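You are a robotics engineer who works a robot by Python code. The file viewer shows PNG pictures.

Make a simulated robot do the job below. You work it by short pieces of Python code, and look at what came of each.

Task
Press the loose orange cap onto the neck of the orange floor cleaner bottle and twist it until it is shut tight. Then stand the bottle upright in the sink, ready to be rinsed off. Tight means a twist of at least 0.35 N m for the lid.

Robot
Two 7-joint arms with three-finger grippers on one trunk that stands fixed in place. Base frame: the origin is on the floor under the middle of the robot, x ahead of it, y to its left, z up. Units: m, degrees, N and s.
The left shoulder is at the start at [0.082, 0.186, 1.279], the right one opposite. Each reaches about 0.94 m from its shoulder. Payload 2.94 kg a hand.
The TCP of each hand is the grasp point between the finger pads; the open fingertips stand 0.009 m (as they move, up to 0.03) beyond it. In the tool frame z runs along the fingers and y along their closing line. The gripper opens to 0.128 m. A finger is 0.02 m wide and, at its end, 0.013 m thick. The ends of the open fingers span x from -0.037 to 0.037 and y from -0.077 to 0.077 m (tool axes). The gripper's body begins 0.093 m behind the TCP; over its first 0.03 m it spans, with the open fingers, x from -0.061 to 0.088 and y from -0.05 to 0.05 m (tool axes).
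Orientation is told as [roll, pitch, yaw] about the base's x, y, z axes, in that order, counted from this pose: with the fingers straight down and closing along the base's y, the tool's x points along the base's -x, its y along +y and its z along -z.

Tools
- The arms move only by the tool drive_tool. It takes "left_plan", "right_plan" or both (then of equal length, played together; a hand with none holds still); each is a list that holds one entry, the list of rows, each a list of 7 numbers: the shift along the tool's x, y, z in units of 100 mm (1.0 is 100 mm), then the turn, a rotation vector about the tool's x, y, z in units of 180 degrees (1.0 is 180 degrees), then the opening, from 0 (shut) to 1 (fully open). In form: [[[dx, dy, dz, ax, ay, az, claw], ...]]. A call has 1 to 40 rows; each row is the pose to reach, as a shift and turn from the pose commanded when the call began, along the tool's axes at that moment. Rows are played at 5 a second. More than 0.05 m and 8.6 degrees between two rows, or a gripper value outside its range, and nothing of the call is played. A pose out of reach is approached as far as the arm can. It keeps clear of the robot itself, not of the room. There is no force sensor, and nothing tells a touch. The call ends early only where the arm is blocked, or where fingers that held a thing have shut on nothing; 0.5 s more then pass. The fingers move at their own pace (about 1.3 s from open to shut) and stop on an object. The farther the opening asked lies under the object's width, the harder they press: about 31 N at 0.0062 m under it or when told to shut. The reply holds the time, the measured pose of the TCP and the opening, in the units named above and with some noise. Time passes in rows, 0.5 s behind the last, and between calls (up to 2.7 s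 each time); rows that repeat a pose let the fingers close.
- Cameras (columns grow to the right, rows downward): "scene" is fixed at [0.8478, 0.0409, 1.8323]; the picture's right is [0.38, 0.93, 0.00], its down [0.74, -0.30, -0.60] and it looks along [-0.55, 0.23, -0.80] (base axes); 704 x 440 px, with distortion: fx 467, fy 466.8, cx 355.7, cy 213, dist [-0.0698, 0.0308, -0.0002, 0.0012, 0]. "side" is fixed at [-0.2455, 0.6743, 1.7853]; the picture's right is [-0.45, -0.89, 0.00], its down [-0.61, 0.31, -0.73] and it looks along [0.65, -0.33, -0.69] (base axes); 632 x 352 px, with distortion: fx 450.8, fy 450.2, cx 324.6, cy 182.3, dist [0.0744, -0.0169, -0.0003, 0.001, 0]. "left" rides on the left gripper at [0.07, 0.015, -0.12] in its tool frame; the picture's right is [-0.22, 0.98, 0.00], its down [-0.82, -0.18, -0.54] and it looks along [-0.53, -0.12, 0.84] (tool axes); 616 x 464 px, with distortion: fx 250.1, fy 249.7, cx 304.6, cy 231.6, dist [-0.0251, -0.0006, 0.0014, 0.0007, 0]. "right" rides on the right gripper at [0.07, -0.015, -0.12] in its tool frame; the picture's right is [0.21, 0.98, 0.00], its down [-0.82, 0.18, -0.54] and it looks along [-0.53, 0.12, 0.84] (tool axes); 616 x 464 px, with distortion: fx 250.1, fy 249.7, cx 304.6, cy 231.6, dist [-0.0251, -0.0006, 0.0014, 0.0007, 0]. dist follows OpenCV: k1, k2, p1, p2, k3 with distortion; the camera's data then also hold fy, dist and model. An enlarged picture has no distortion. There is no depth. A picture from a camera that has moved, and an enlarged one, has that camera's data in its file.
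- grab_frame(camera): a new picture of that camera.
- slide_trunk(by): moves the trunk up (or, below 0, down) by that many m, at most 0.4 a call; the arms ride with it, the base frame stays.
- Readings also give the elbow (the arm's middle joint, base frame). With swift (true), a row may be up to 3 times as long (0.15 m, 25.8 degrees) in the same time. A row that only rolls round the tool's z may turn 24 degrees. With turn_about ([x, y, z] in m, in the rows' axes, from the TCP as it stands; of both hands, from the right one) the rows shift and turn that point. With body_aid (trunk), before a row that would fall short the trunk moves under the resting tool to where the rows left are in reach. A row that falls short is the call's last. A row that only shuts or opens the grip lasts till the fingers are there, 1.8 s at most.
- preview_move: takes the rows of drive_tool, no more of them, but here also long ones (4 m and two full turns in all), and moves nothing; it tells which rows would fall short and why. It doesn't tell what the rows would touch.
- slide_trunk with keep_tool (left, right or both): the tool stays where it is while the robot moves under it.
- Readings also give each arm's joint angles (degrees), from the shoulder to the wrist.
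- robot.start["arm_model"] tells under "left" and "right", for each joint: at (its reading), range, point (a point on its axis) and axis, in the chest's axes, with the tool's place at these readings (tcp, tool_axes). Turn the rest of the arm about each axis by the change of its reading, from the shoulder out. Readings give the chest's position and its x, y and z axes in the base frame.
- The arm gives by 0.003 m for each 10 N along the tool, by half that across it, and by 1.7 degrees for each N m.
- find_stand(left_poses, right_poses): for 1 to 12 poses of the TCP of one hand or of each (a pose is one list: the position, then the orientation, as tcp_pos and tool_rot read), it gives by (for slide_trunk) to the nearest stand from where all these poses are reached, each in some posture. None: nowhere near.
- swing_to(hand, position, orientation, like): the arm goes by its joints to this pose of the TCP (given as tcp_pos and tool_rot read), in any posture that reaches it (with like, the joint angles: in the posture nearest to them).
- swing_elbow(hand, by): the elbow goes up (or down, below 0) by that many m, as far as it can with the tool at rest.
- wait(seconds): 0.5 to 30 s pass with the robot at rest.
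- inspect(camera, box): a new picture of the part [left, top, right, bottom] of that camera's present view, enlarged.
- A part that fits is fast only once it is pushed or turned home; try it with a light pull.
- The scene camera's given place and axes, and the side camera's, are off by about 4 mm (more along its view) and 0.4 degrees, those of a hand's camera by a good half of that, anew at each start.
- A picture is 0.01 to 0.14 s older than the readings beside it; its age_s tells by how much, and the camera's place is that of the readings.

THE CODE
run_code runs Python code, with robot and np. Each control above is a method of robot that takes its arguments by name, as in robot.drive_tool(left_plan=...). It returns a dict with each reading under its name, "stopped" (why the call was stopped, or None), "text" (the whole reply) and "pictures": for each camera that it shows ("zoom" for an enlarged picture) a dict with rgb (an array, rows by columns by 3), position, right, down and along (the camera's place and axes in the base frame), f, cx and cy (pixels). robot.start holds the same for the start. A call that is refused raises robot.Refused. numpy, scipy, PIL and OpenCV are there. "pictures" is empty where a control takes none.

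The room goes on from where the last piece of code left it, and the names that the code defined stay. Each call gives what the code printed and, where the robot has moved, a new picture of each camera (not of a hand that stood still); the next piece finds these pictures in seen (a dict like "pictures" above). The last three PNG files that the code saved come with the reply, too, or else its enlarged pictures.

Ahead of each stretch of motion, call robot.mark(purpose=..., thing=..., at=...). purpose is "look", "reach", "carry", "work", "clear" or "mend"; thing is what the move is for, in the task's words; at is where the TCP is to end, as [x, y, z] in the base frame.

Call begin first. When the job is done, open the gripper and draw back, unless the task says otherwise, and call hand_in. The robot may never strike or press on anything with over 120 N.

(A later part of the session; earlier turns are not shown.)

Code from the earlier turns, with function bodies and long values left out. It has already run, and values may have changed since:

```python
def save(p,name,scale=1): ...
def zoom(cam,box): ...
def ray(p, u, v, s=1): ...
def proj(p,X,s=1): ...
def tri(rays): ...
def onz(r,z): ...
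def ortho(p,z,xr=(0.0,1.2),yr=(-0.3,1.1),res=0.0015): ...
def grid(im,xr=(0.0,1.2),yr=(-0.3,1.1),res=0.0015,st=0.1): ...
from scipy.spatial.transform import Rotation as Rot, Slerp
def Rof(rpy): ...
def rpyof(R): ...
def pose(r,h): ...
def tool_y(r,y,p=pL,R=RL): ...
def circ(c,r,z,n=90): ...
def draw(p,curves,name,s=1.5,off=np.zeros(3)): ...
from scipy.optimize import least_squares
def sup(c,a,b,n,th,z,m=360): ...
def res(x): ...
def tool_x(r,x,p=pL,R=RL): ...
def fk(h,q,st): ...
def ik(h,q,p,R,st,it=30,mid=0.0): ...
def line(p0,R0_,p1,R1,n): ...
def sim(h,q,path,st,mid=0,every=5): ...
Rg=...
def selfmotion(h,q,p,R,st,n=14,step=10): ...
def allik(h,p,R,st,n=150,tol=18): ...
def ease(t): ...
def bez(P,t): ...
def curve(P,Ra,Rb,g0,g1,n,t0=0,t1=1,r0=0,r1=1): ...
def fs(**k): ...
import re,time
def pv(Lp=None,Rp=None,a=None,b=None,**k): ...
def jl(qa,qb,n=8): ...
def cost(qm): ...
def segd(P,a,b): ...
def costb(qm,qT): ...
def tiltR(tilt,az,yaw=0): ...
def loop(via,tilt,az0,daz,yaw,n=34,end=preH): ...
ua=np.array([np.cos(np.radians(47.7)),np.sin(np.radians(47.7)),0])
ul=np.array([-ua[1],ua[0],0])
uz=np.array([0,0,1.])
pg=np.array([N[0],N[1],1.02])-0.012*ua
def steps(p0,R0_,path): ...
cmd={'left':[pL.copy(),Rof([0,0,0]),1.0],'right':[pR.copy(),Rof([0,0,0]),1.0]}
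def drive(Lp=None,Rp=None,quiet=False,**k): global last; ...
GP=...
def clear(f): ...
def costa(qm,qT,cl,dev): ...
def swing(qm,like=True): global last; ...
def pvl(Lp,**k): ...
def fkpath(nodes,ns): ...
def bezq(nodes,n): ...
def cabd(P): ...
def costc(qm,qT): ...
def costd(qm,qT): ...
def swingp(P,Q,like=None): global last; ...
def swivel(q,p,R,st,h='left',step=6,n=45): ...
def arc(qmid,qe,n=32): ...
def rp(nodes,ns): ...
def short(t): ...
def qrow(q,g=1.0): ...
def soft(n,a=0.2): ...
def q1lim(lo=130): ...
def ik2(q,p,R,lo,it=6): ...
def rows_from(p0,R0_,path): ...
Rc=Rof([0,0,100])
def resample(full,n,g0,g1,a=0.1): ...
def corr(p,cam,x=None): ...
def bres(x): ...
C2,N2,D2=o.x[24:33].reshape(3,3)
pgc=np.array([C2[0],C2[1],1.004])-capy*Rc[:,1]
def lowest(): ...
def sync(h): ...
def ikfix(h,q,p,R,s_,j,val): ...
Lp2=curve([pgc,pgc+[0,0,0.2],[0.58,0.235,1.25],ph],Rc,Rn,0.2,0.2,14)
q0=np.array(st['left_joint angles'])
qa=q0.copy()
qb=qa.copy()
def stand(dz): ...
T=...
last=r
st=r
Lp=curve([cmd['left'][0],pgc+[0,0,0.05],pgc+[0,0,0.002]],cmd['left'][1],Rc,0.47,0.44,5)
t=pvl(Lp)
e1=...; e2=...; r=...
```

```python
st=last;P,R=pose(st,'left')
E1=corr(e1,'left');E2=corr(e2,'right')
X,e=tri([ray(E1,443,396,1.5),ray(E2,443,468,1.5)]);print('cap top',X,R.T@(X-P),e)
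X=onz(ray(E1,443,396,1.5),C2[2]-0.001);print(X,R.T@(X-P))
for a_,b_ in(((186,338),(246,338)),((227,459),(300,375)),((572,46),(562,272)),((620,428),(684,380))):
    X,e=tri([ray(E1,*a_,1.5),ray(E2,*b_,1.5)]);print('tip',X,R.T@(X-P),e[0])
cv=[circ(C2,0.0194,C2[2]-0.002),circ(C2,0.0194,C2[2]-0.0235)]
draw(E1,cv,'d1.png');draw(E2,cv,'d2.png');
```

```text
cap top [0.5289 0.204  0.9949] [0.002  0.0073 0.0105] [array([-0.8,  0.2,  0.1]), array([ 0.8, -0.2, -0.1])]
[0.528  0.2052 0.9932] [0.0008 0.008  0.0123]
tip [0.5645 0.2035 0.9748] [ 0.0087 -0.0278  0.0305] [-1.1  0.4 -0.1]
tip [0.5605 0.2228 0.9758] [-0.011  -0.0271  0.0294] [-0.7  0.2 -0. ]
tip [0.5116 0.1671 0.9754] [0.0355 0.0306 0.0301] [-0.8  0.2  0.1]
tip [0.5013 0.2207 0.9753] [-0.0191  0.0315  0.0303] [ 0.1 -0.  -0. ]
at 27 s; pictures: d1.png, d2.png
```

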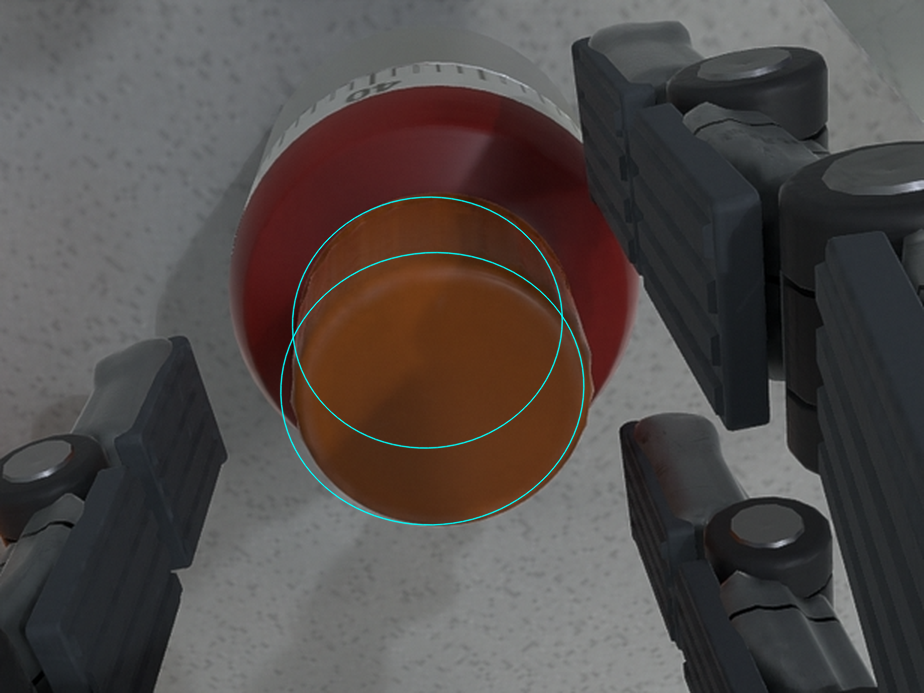

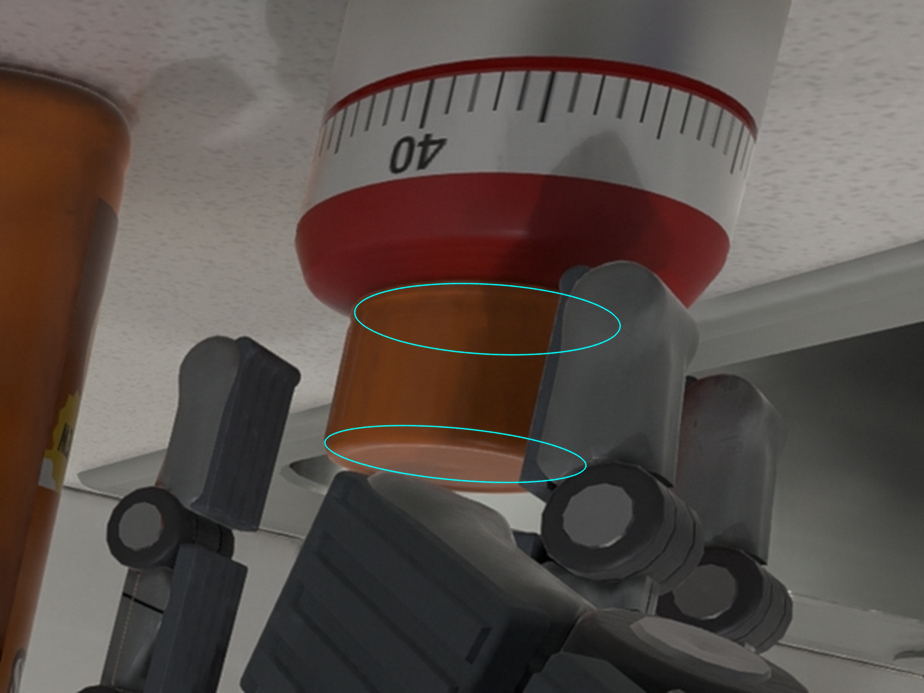

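```python
p1=cmd['left'][0]+0.002*Rc[:,0]+0.0005*Rc[:,1]
Rc1=Rot.from_rotvec(np.radians([-0.05,-0.3,0])).as_matrix()@Rc
r=drive([(p1,Rc1,0.33),(p1,Rc1,0.175)])
e3=zoom('left',[235,120,405,270]);e4=zoom('right',[375,100,485,200]);save(e3,'e3.png',1.5);save(e4,'e4.png',1.5)
```

```text
clock: 27.9
left_tcp_pos: [0.5364, 0.206, 1.0049]
left_tool_rot: [-0.2, 0.2, 99.9]
left_opening: 0.0289
left_joint angles: [162.0, 77.8, -134.0, 114.0, 115.4, -65.5, 149.5]
left_elbow: [0.3121, 0.4237, 1.3678]
right_tcp_pos: [0.5453, 0.0154, 1.0692]
right_tool_rot: [1.5, -64.5, 46.3]
right_opening: 0.1069
right_joint angles: [90.7, 77.1, -52.4, 140.4, -137.2, 45.9, -123.2]
right_elbow: [0.3384, -0.4739, 1.1489]
left joints allow a turn about the tool's z of: [10.0, -20.0]
trunk travel left (down, up): [-0.372, 0.176]
chest position: [0.0608, 0.0005, 1.1635]
chest axes: [[0.8587, 0.0, -0.5125], [0.0, 1.0, 0.0], [0.5125, 0.0, 0.8587]]
left err mm [ 1.7  1.2 -1.1] deg [-0.11  0.07 -0.1 ] open 0.0289
right err mm [ 2.3  1.9 -0.5] deg [-0.03 -0.03  0.01] open 0.1069
at 28 s; pictures: scene, left, side, e3.png, e4.png
```

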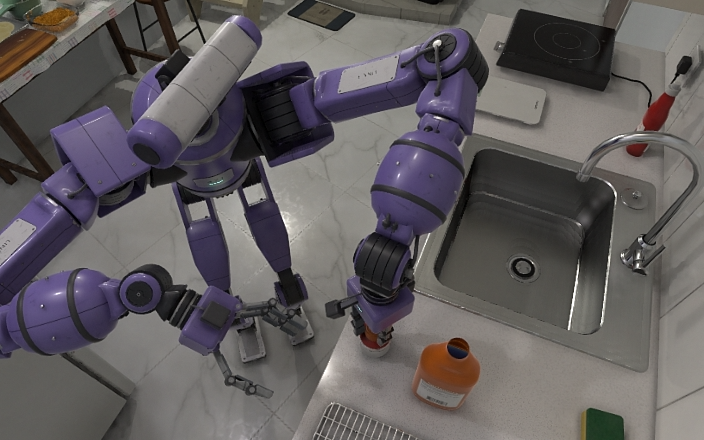

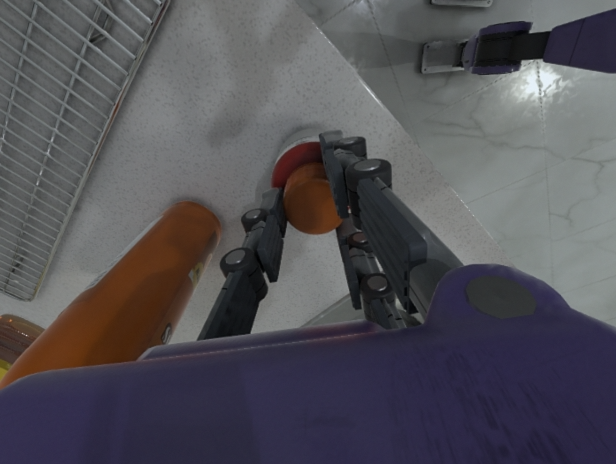

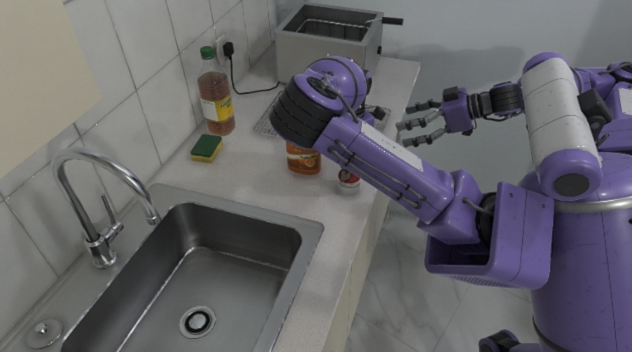

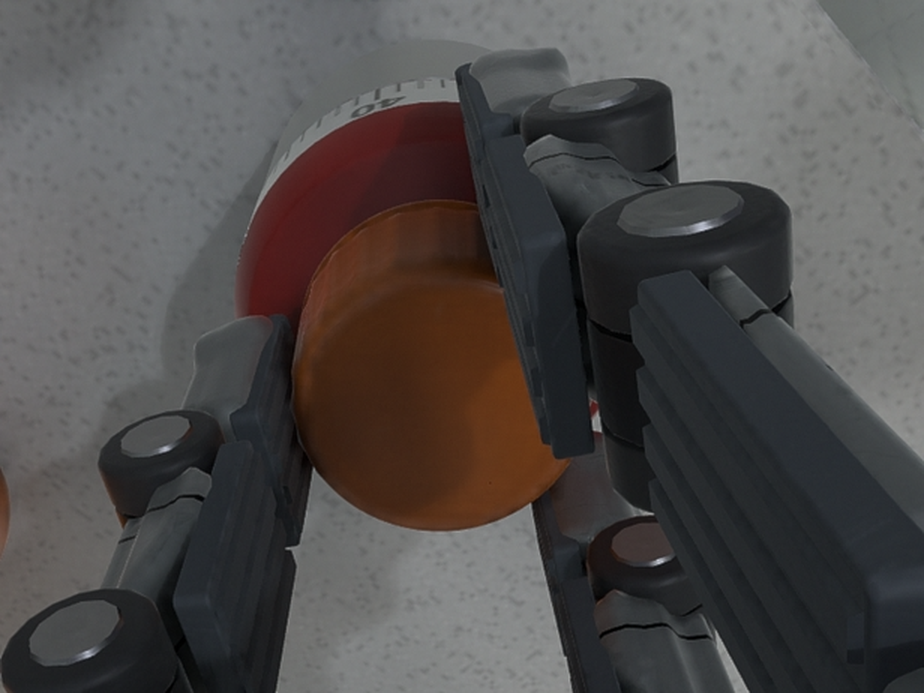

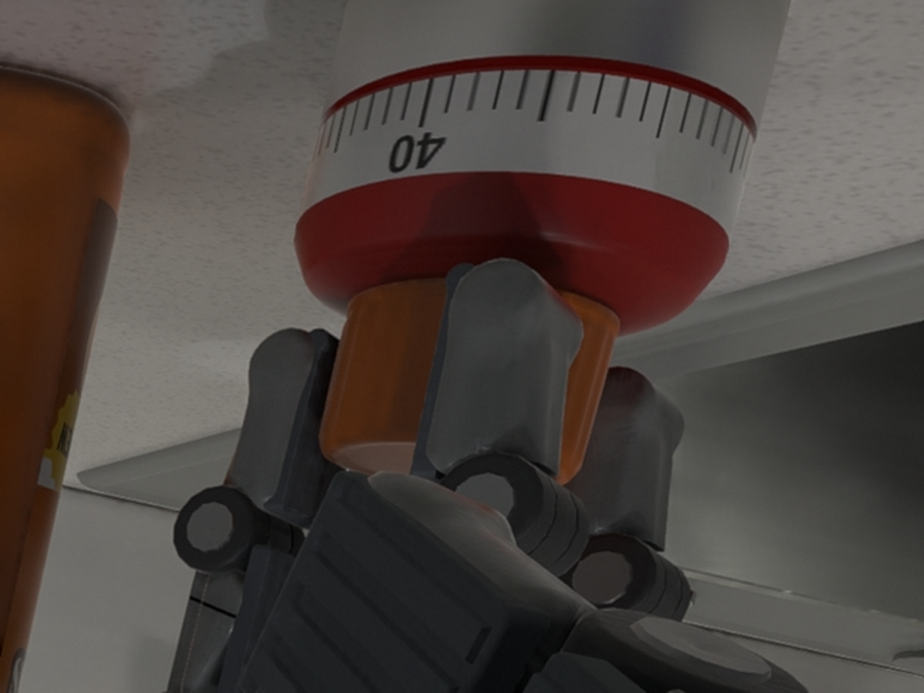

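```python
st=last;gC=0.175
Rn=Rof([0,0,146]);ph=np.array([N2[0],N2[1],N2[2]+0.0342+0.03])-0.0055*Rn[:,1]
p0=cmd['left'][0]
Lp=curve([p0,p0+[0,0,0.17],[0.56,0.225,1.235],ph],cmd['left'][1],Rn,gC,gC,13,r0=0.2)
t=pvl(Lp);print(t,steps(*cmd['left'][:2],Lp));print(np.array([[*w[0],np.linalg.norm(w[0][:2]-N2[:2])] for w in Lp]))
if t.startswith('every'):
    robot.mark(purpose='carry',thing='orange cap',at=ph.tolist());r=drive(Lp)
    g1=zoom('left',[235,100,405,250]);g2=zoom('right',[290,225,380,315]);g3=zoom('scene',[420,310,500,390]);save(g1,'g1.png',1.5);save(g2,'g2.png',1.5);save(g3,'g3.png',1.5)
```

```text
every row is in reach (np.float64(0.03571887694526951), np.float64(6.592222058601762))
[[0.5347 0.2048 1.0145 0.1494]
 [0.535  0.2051 1.0372 0.149 ]
 [0.5362 0.206  1.0689 0.1475]
 [0.5392 0.2081 1.1044 0.1439]
 [0.545  0.212  1.1389 0.1369]
 [0.5545 0.2181 1.1686 0.1256]
 [0.5683 0.2266 1.1911 0.1095]
 [0.5861 0.2371 1.2056 0.0889]
 [0.607  0.2489 1.2126 0.0649]
 [0.6288 0.261  1.2138 0.0401]
 [0.6486 0.2717 1.2116 0.0177]
 [0.6629 0.2794 1.2087 0.0029]
 [0.6683 0.2822 1.2074 0.0055]]
clock: 30.3
left_tcp_pos: [0.5923, 0.2399, 1.2088]
left_tool_rot: [0.4, 0.0, 126.7]
left_opening: 0.0289
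left_joint angles: [161.1, 77.0, -110.7, 85.6, 121.8, -98.7, 163.2]
left_elbow: [0.3079, 0.415, 1.3781]
right_tcp_pos: [0.544, 0.0151, 1.0696]
right_tool_rot: [1.4, -64.4, 46.4]
right_opening: 0.1069
right_joint angles: [90.5, 77.1, -52.4, 140.4, -137.4, 45.9, -123.1]
right_elbow: [0.3384, -0.4739, 1.1489]
left joints allow a turn about the tool's z of: [10.0, -10.0]
trunk travel left (down, up): [-0.372, 0.175]
chest position: [0.0606, 0.0008, 1.1645]
chest axes: [[0.8595, 0.0001, -0.5111], [0.0, 1.0, 0.0002], [0.5111, -0.0002, 0.8595]]
stopped in row 10 (left hand): the arm was blocked (arm near the robot's body); the commanded pose is now the measured one
STOPPED stopped in row 10 (left hand): the arm was blocked (arm near the robot's body); the commanded pose is now the measured one
left err mm [-76.  -42.3   1.4] deg [ -0.29   0.28 -19.3 ] open 0.0289
right err mm [ 1.   1.6 -0.1] deg [-0.13  0.01  0.02] open 0.1069
at 30 s; pictures: scene, left, side, g1.png, g2.png, g3.png
```

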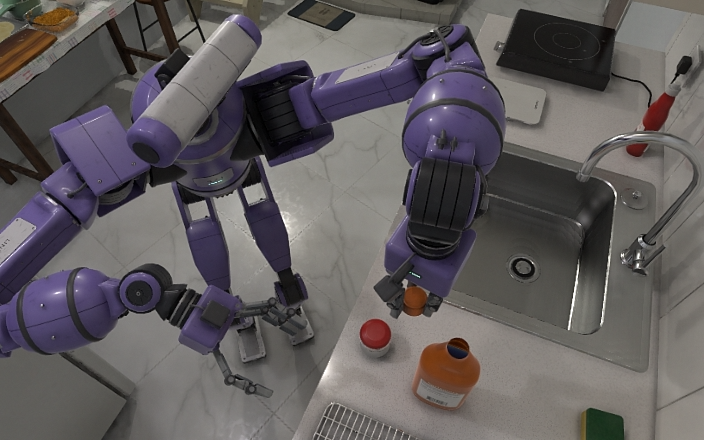

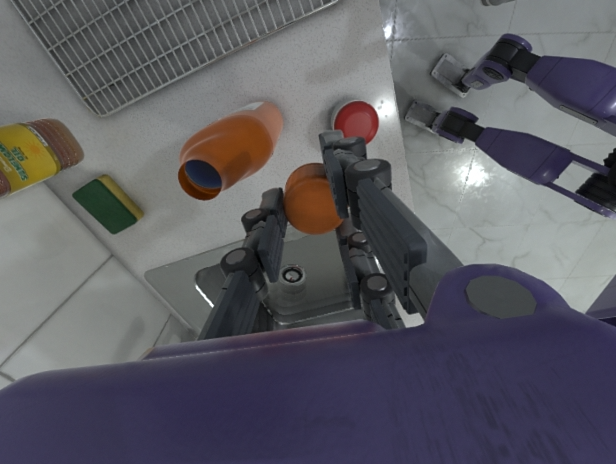

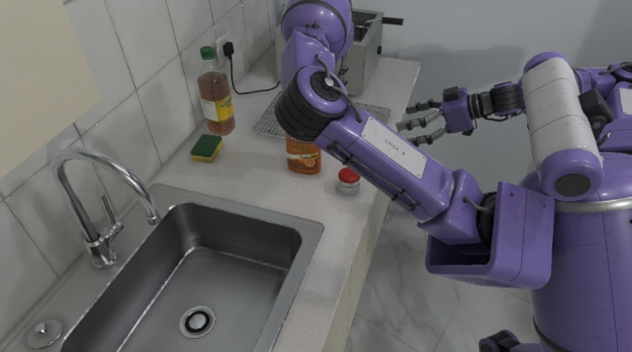

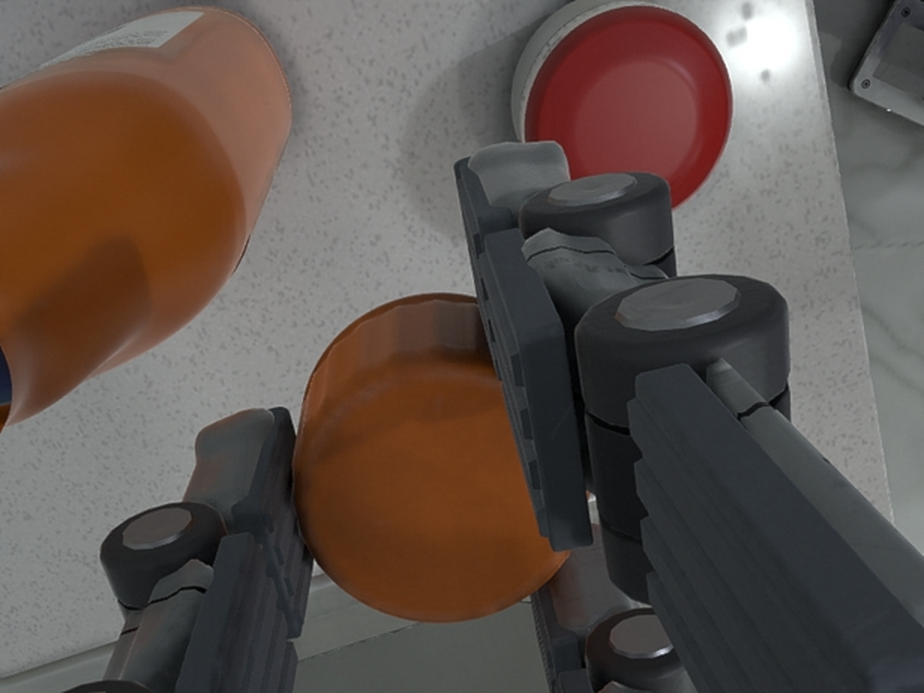

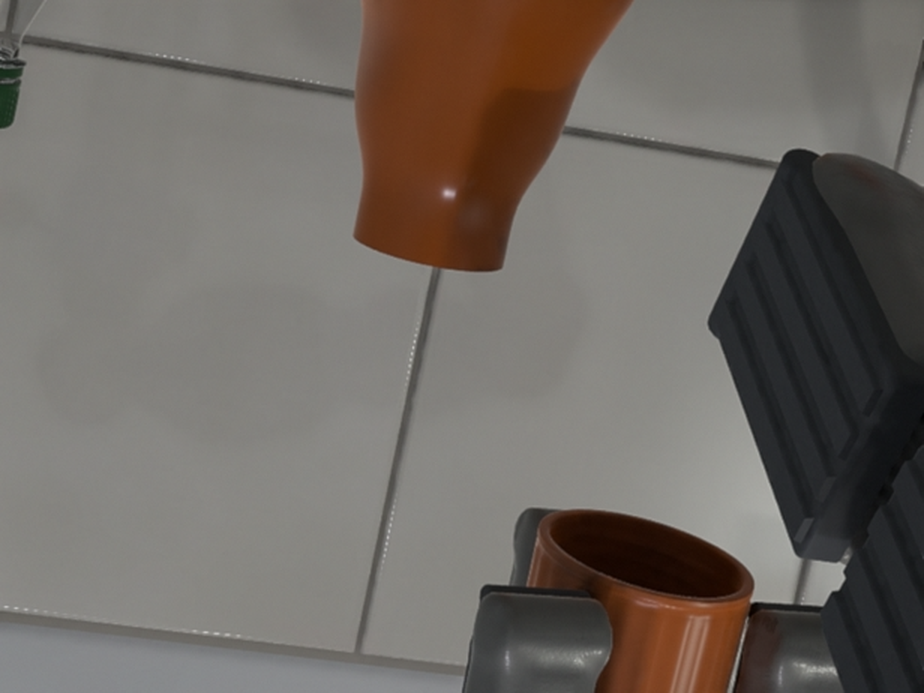

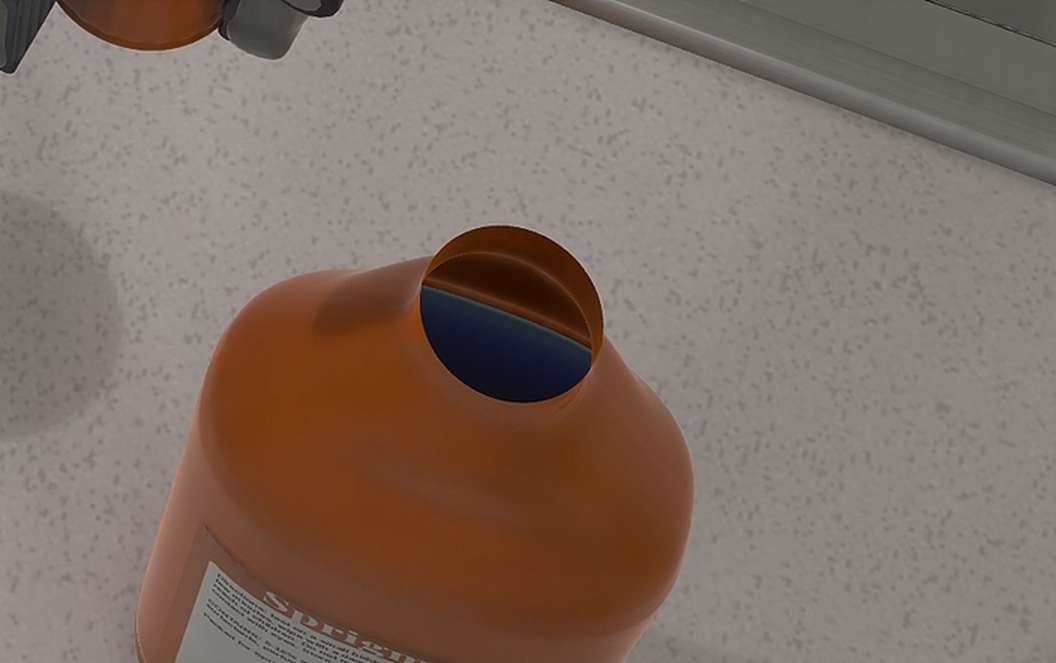

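```python
st=last;sync('left');stC=last
g4=zoom('left',[165,145,240,210])
q=np.array(st['left_joint angles']);P,Q,pts,_=fk('left',q,st)
q2_,e=ikfix('left',q,P,Q,st,0,168.5);dz=fk('left',q2_,st)[2][3][2]-pts[3][2];print(np.round(q2_),dz)
robot.mark(purpose='mend',thing='orange cap',at=cmd['left'][0].tolist())
r=robot.swing_elbow(hand='left',by=round(float(dz),3));last=r;st=r;print(r['text'])
```

```text
[ 168.   75. -123.   85.  126.  -94.  160.] 0.02258125274867462
clock: 31.1
left_tcp_pos: [0.5909, 0.2395, 1.2076]
left_tool_rot: [0.4, -0.1, 126.6]
left_opening: 0.0289
left_joint angles: [167.9, 75.0, -121.6, 85.3, 125.9, -94.8, 160.5]
left_elbow: [0.302, 0.4018, 1.3994]
right_tcp_pos: [0.545, 0.0153, 1.0688]
right_tool_rot: [1.4, -64.4, 46.3]
right_opening: 0.1069
right_joint angles: [90.6, 77.1, -52.4, 140.3, -137.3, 45.9, -123.2]
right_elbow: [0.3384, -0.4739, 1.1489]
trunk travel left (down, up): [-0.372, 0.175]
chest position: [0.061, 0.0002, 1.1649]
chest axes: [[0.859, 0.0, -0.512], [0.0, 1.0, 0.0001], [0.512, -0.0001, 0.859]]
at 31 s; pictures: scene, side, 327_zoom.png
```

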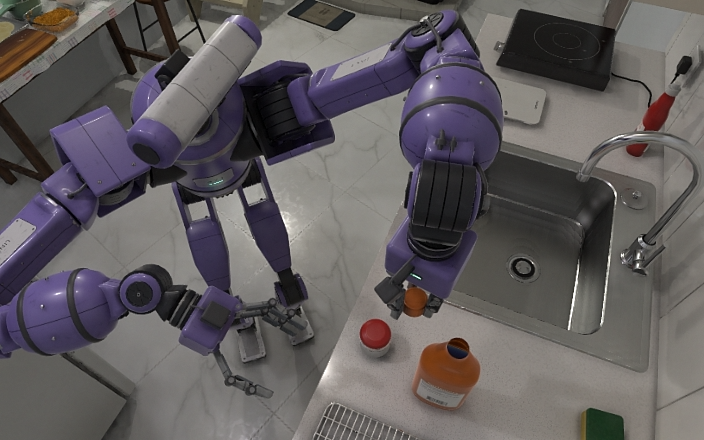

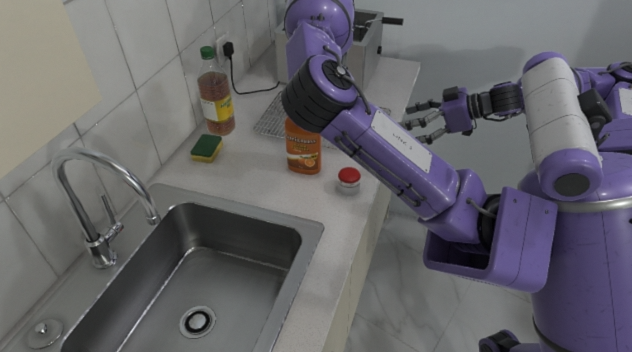

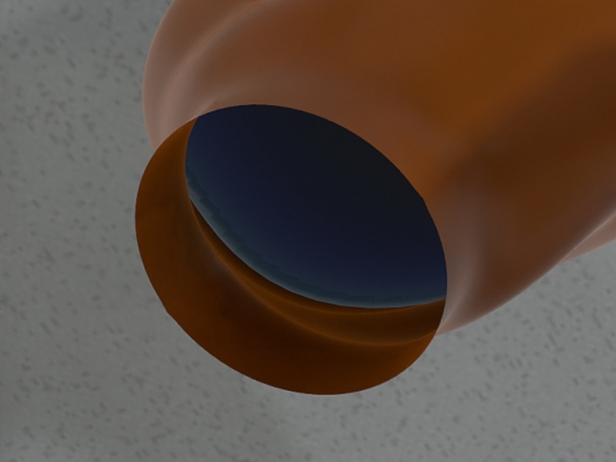

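```python
def fitcirc(p,pts,z,s,r=None):
    X=np.array([onz(ray(p,u,v,s),z) for u,v in pts])[:,:2]
    o=least_squares(lambda c:np.linalg.norm(X-c[:2],axis=1)-(r or c[2]),[*X.mean(0),0.017]);return o.x,np.round(o.fun*1000,2)
print(fitcirc(corr(g4,'left'),[(135,215),(160,143),(255,104),(350,130),(424,198),(447,290),(415,363),(330,394),(240,373),(168,314)],N2[2],1))
Rn=Rof([0,0,144]);ph=np.array([N2[0],N2[1],N2[2]+0.0342+0.028])-0.0055*Rn[:,1]
Lp=curve([cmd['left'][0],ph],cmd['left'][1],Rn,gC,gC,6)
t=pvl(Lp);print(t)
if t.startswith('every'):
    robot.mark(purpose='carry',thing='orange cap',at=ph.tolist());r=drive(Lp)
    g1=zoom('left',[255,105,375,240]);g2=zoom('right',[290,225,380,315]);g3=zoom('scene',[420,310,500,390]);save(g1,'g1.png',1.5);save(g2,'g2.png',1.5);save(g3,'g3.png',1.5)
```

```text
(array([0.6651, 0.2766, 0.017 ]), array([-0.09,  0.06, -0.07, -0.06,  0.16, -0.1 ,  0.08, -0.12, -0.01,
        0.14]))
every row is in reach
clock: 32.8
left_tcp_pos: [0.6677, 0.2804, 1.2039]
left_tool_rot: [-0.4, 0.0, 144.0]
left_opening: 0.0289
left_joint angles: [166.6, 63.7, -137.6, 64.8, 135.3, -90.6, 159.8]
left_elbow: [0.3403, 0.3487, 1.4163]
right_tcp_pos: [0.5449, 0.0154, 1.069]
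right_tool_rot: [1.5, -64.5, 46.4]
right_opening: 0.1069
right_joint angles: [90.5, 77.1, -52.4, 140.3, -137.4, 45.9, -123.2]
right_elbow: [0.3384, -0.4739, 1.1489]
left joints allow a turn about the tool's z of: [30.0, -10.0]
trunk travel left (down, up): [-0.372, 0.175]
chest position: [0.0609, 0.0004, 1.1653]
chest axes: [[0.8592, -0.0001, -0.5116], [0.0, 1.0, -0.0001], [0.5116, 0.0001, 0.8592]]
left err mm [-0.7 -1.7 -1.5] deg [ 0.32 -0.24 -0.  ] open 0.0289
right err mm [ 1.9  1.9 -0.7] deg [-0.03 -0.03  0.11] open 0.1069
at 33 s; pictures: scene, left, side, g1.png, g2.png, g3.png
```

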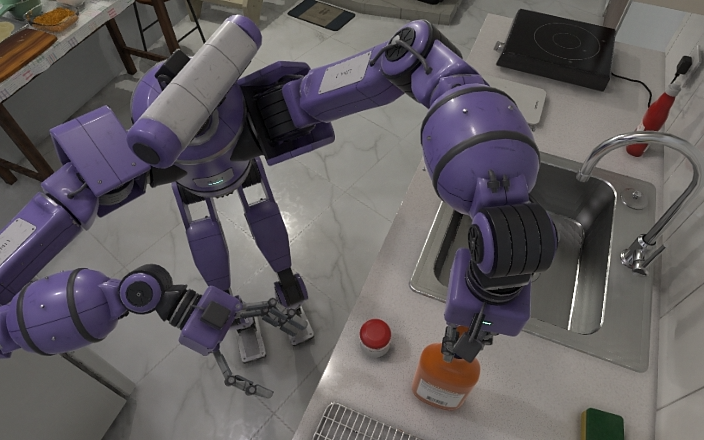

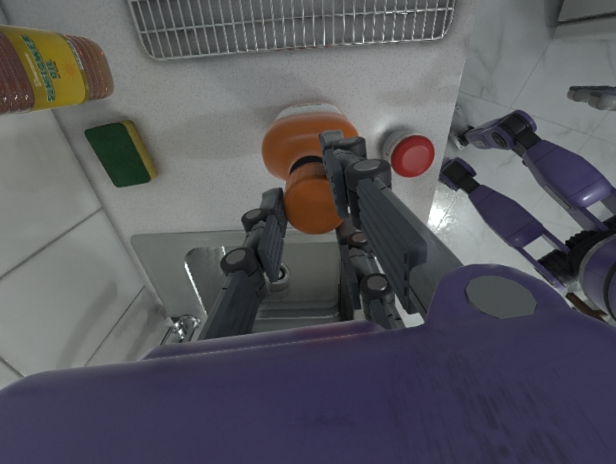

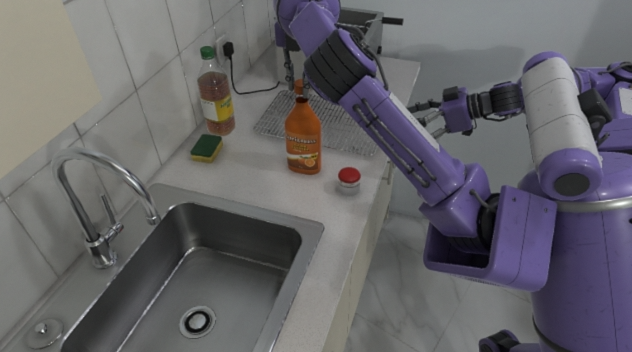

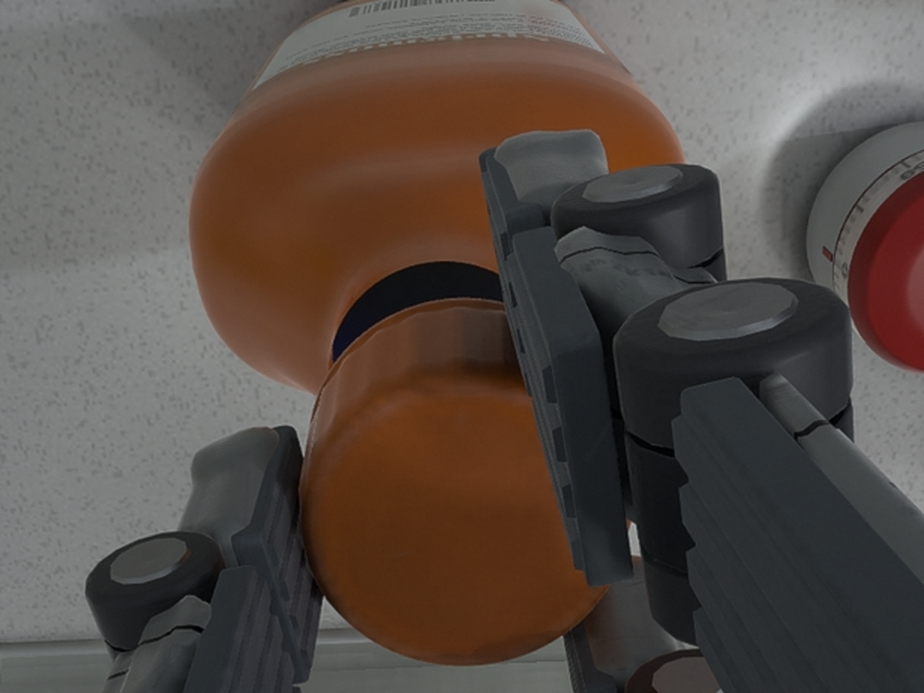

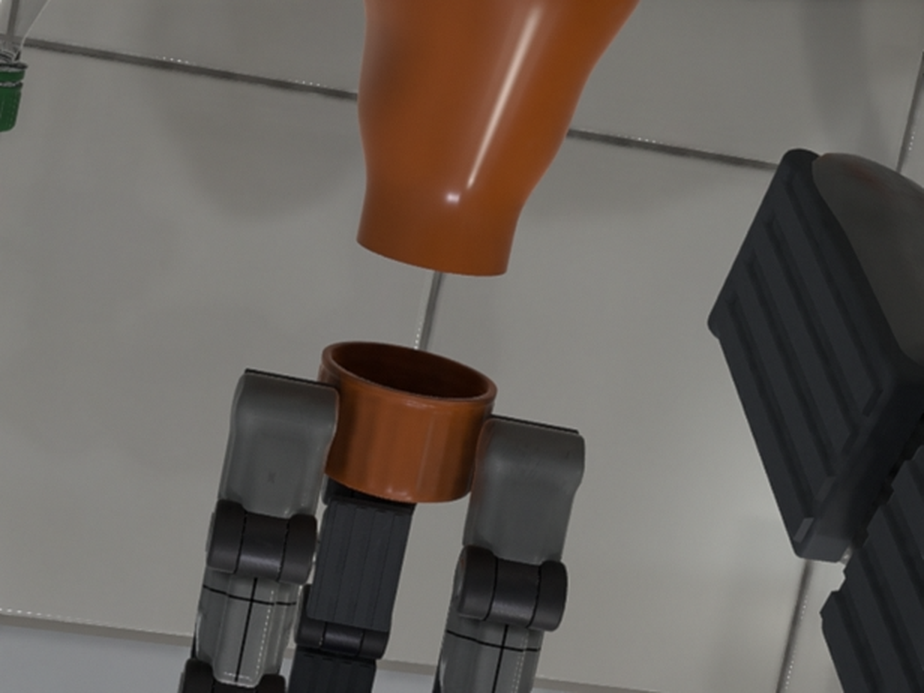

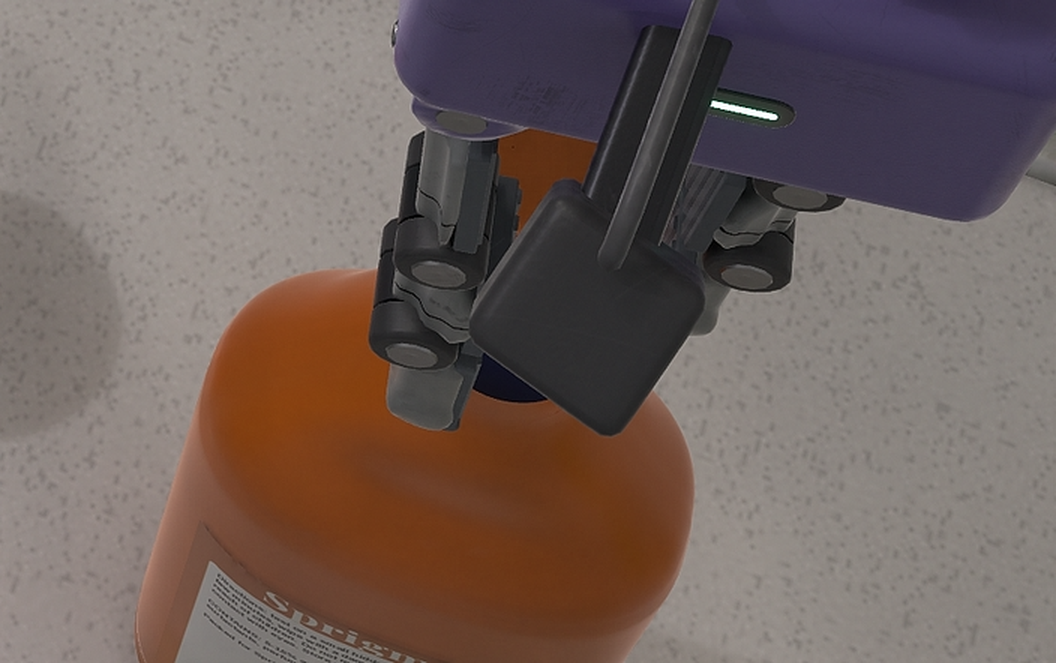

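```python
st=last;stD=last;P,R=pose(st,'left')
g5=zoom('side',[275,72,335,112]);save(g5,'g5.png',2)
G1=corr(g1,'left');G2=corr(g2,'right')
nk=fitcirc(G1,[(333,355),(338,330),(358,298),(395,273),(445,261),(495,272)],N2[2],1.5,0.017);print('neck L',nk)
cb=fitcirc(G1,[(322,385),(340,357),(380,320),(420,302),(460,297),(500,301)],P[2]-0.0342,1.5,0.0196);print('cap bottom L',cb,R.T@(np.r_[cb[0][:2],P[2]-0.0342]-P))
ct=fitcirc(G1,[(300,500),(310,560),(345,618),(400,654),(465,665),(530,652),(590,607)],P[2]-0.0125,1.5,0.0192);print('cap top L',ct,R.T@(np.r_[ct[0][:2],P[2]-0.0125]-P))
def near(r,X):
    o,d=r;return o+d*np.dot(X-o,d)
a_=near(ray(G2,432,255,1.5),N2);b_=near(ray(G2,409,372,1.5),N2+[0,0,0.027]);print('R neck',a_,'cap',b_,b_-a_)
pg=np.array([N2[0],N2[1]-0.0005,1.02])-0.012*ua
pr=cmd['right'][0]
Rp2=curve([pr,pg-0.21*Rg[:,2]-[0,0,0.02],pg-0.14*Rg[:,2]-[0,0,0.01],pg],cmd['right'][1],Rg,.82,.78,11)
print(pv(None,Rp2,b=cmd['right'][:2]),steps(*cmd['right'][:2],Rp2))
for w in Rp2:
    G=w[0]+GP@w[1].T;print(round((w[0]-N2)@ua,3),round((w[0]-N2)@ul,3),round(w[0][2],3),'low',round(G[:,2].min(),3))
sim('right',st['right_joint angles'],Rp2,st,0,3);
```

```text
neck L (array([0.6644, 0.2762, 0.017 ]), array([-0.25,  0.1 ,  0.2 , -0.06,  0.  , -0.09]))
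cap bottom L (array([0.6635, 0.2746, 0.017 ]), array([ 0.02, -0.1 ,  0.03,  0.1 , -0.03, -0.04])) [0.     0.0074 0.0341]
cap top L (array([0.6633, 0.2749, 0.017 ]), array([ 0.09, -0.4 , -0.12,  0.18,  0.19,  0.12, -0.45])) [-0.0003  0.0071  0.0125]
R neck [0.6666 0.277  1.1426] cap [0.6664 0.2771 1.1699] [-0.0001  0.0001  0.0272]
every row is in reach (np.float64(0.037691348764854436), np.float64(0.11527292766591336))
-0.272 -0.081 1.071 low 1.034
-0.258 -0.067 1.074 low 1.037
-0.237 -0.048 1.076 low 1.039
-0.211 -0.03 1.077 low 1.04
-0.181 -0.016 1.073 low 1.036
-0.147 -0.007 1.066 low 1.029
-0.112 -0.003 1.056 low 1.019
-0.076 -0.001 1.044 low 1.006
-0.044 -0.0 1.032 low 0.995
-0.021 -0.0 1.023 low 0.986
-0.012 -0.0 1.02 low 0.982
2 [0.541 0.07  1.076] [  95.   66.  -54.  139. -141.   56. -120.] elb [ 0.388 -0.424  1.13 ] 0.0
5 [0.571 0.164 1.066] [ 100.   48.  -59.  126. -147.   61. -120.] elb [ 0.442 -0.327  1.105] 0.0
8 [0.636 0.245 1.032] [ 102.   35.  -64.  106. -151.   54. -124.] elb [ 0.461 -0.248  1.086] 0.0
10 [0.657 0.268 1.02 ] [ 103.   32.  -65.   99. -151.   50. -125.] elb [ 0.463 -0.223  1.083] 0.0
at 33 s; pictures: scene, side, g5.png
```

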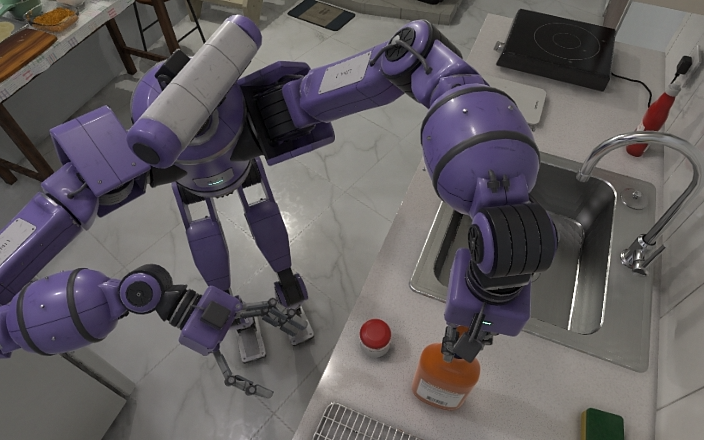

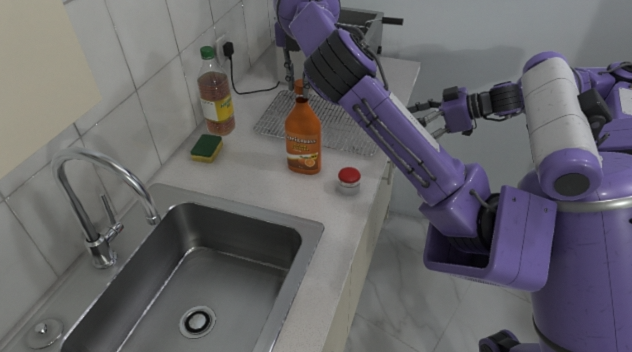

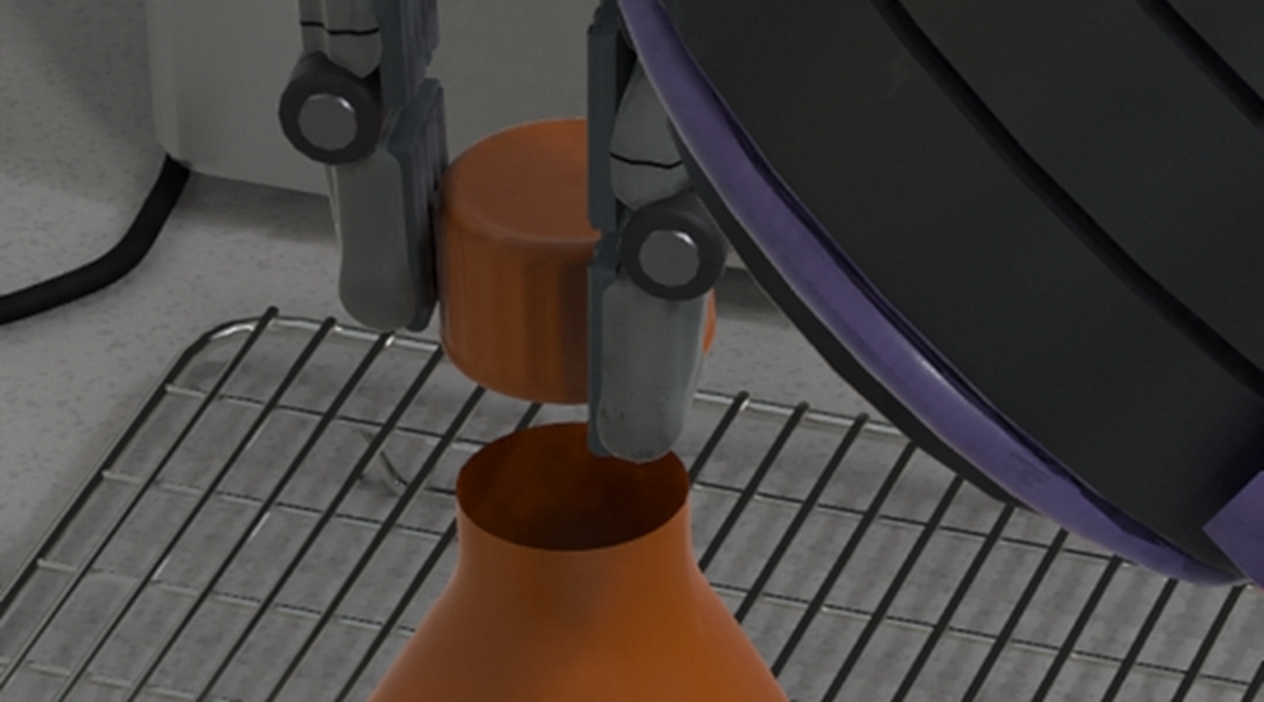

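```python
def swiv(h,q,s_):
    pts=fk(h,np.array(q,float),s_)[2];d=pts[5]-pts[1];d/=np.linalg.norm(d);e=pts[3]-pts[1];e-=d*(e@d);u=uz-d*d[2];u/=np.linalg.norm(u)
    return np.degrees(np.arctan2(e@np.cross(u,d),e@u))
for q in([169.5,79.4,-131,109.7,121.9,-77.1,146.3],[161.9,77.7,-134.1,113.6,115.8,-66,149],[161.1,77,-110.7,85.6,121.8,-98.7,163.2],[167.9,75,-121.6,85.3,125.9,-94.8,160.5],st['left_joint angles']): print(round(swiv('left',q,st),1))
qa=np.array([167.9,75,-121.6,85.3,125.9,-94.8,160.5]);f=fk('left',qa,st)
sim('left',qa,line(f[0],Rot.from_matrix(f[1]).as_matrix(),ph,Rn,6),st,0,10)
qa=np.array([169.5,79.4,-131,109.7,121.9,-77.1,146.3]);f=fk('left',qa,st)
sim('left',qa,line(f[0],Rot.from_matrix(f[1]).as_matrix(),pgc,Rc,6),st,0,10)
print(swiv('right',robot.start['right_joint angles'],robot.start),swiv('right',st['right_joint angles'],st))
for v in(85,95,105,115):
    q,e=ikfix('right',[95,25,-55,98,-152,55,-137],pg,Rg,st,0,v);print(np.round(q),round(swiv('right',q,st),1),np.round(fk('right',q,st)[2][3],3))
for q1 in(96,100,104,108):
    f=fk('right',np.array([q1,40,-30,8,-120,40,-100.]),st)
    print('R',q1,short(pv(None,[(f[0],Rot.from_matrix(f[1]).as_matrix(),0.82)],b=cmd['right'][:2])))
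```

```text
60.8
56.1
72.8
66.3
50.0
5 [0.668 0.282 1.205] [ 160.   67. -124.   64.  127.  -96.  163.] elb [0.346 0.368 1.392] 0.0
5 [0.535 0.207 1.004] [ 161.   78. -134.  114.  115.  -65.  149.] elb [0.311 0.425 1.37 ] 0.0
-92.11153670978894 -93.09514456507064
[  85.   16.  -39.   98. -155.   62. -154.] -137.1 [ 0.412 -0.172  0.961]
[  95.   27.  -54.   98. -152.   55. -137.] -117.3 [ 0.447 -0.209  1.029]
[ 105.   32.  -67.   99. -151.   49. -123.] -101.3 [ 0.466 -0.224  1.094]
[ 115.   35.  -80.   99. -152.   44. -109.] -87.2 [ 0.473 -0.225  1.156]
R 96 every row is in reach
R 100 every row is in reach
R 104 row 1: robot's body; short by 0.012 m and 3.0 degrees; no clear posture reaches the last pose from here;  from which the rows are 
R 108 row 1: robot's body; short by 0.027 m and 6.0 degrees; no clear posture reaches the last pose from here;  from which the rows are
at 33 s; pictures: scene, side
```

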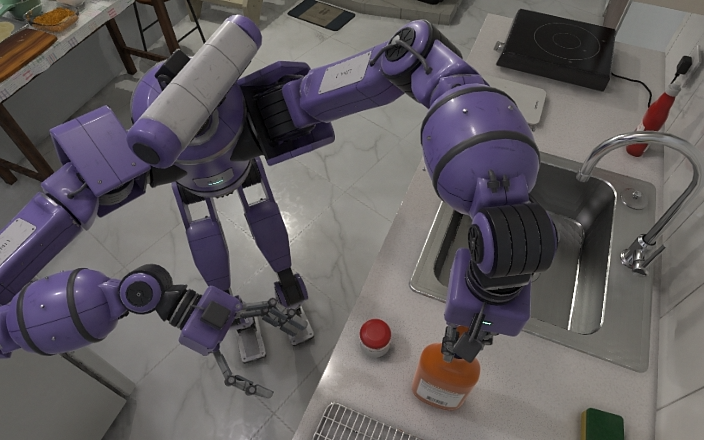

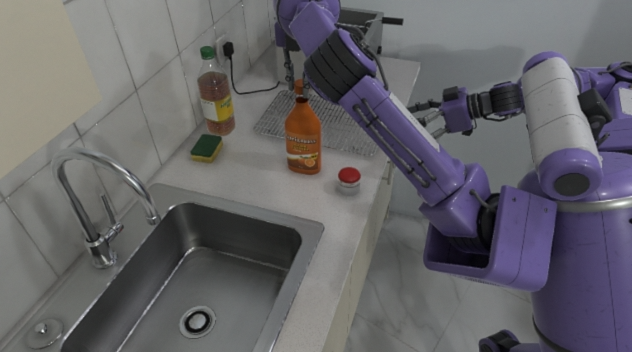

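```python
robot.mark(purpose='reach',thing='orange floor cleaner bottle',at=pg.tolist())
r=drive(None,Rp2);st=last
h1=zoom('left',[240,70,420,220]);h2=zoom('scene',[350,320,510,430]);h3=zoom('side',[270,95,400,205]);save(h1,'h1.png',1.5);save(h2,'h2.png',1.5);save(h3,'h3.png',2)
```

```text
clock: 35.3
left_tcp_pos: [0.6678, 0.2809, 1.2042]
left_tool_rot: [-0.4, 0.1, 144.0]
left_opening: 0.0289
left_joint angles: [166.6, 63.8, -137.5, 64.8, 135.2, -90.6, 159.8]
left_elbow: [0.3367, 0.3492, 1.4132]
right_tcp_pos: [0.6596, 0.2704, 1.0206]
right_tool_rot: [-0.3, -64.9, 47.9]
right_opening: 0.101
right_joint angles: [103.0, 31.0, -63.7, 97.9, -150.5, 50.6, -126.9]
right_elbow: [0.4648, -0.2205, 1.0793]
right joints allow a turn about the tool's z of: [350.0, -50.0]
trunk travel left (down, up): [-0.372, 0.175]
chest position: [0.0611, 0.0003, 1.1649]
chest axes: [[0.859, 0.0001, -0.5121], [0.0, 1.0, 0.0], [0.5121, 0.0, 0.859]]
left err mm [-0.6 -1.2 -1.2] deg [ 0.26 -0.32  0.  ] open 0.0289
right err mm [2.5 2.1 0.6] deg [-0.16 -0.03 -0.07] open 0.101
at 35 s; pictures: scene, right, side, h1.png, h2.png, h3.png
```

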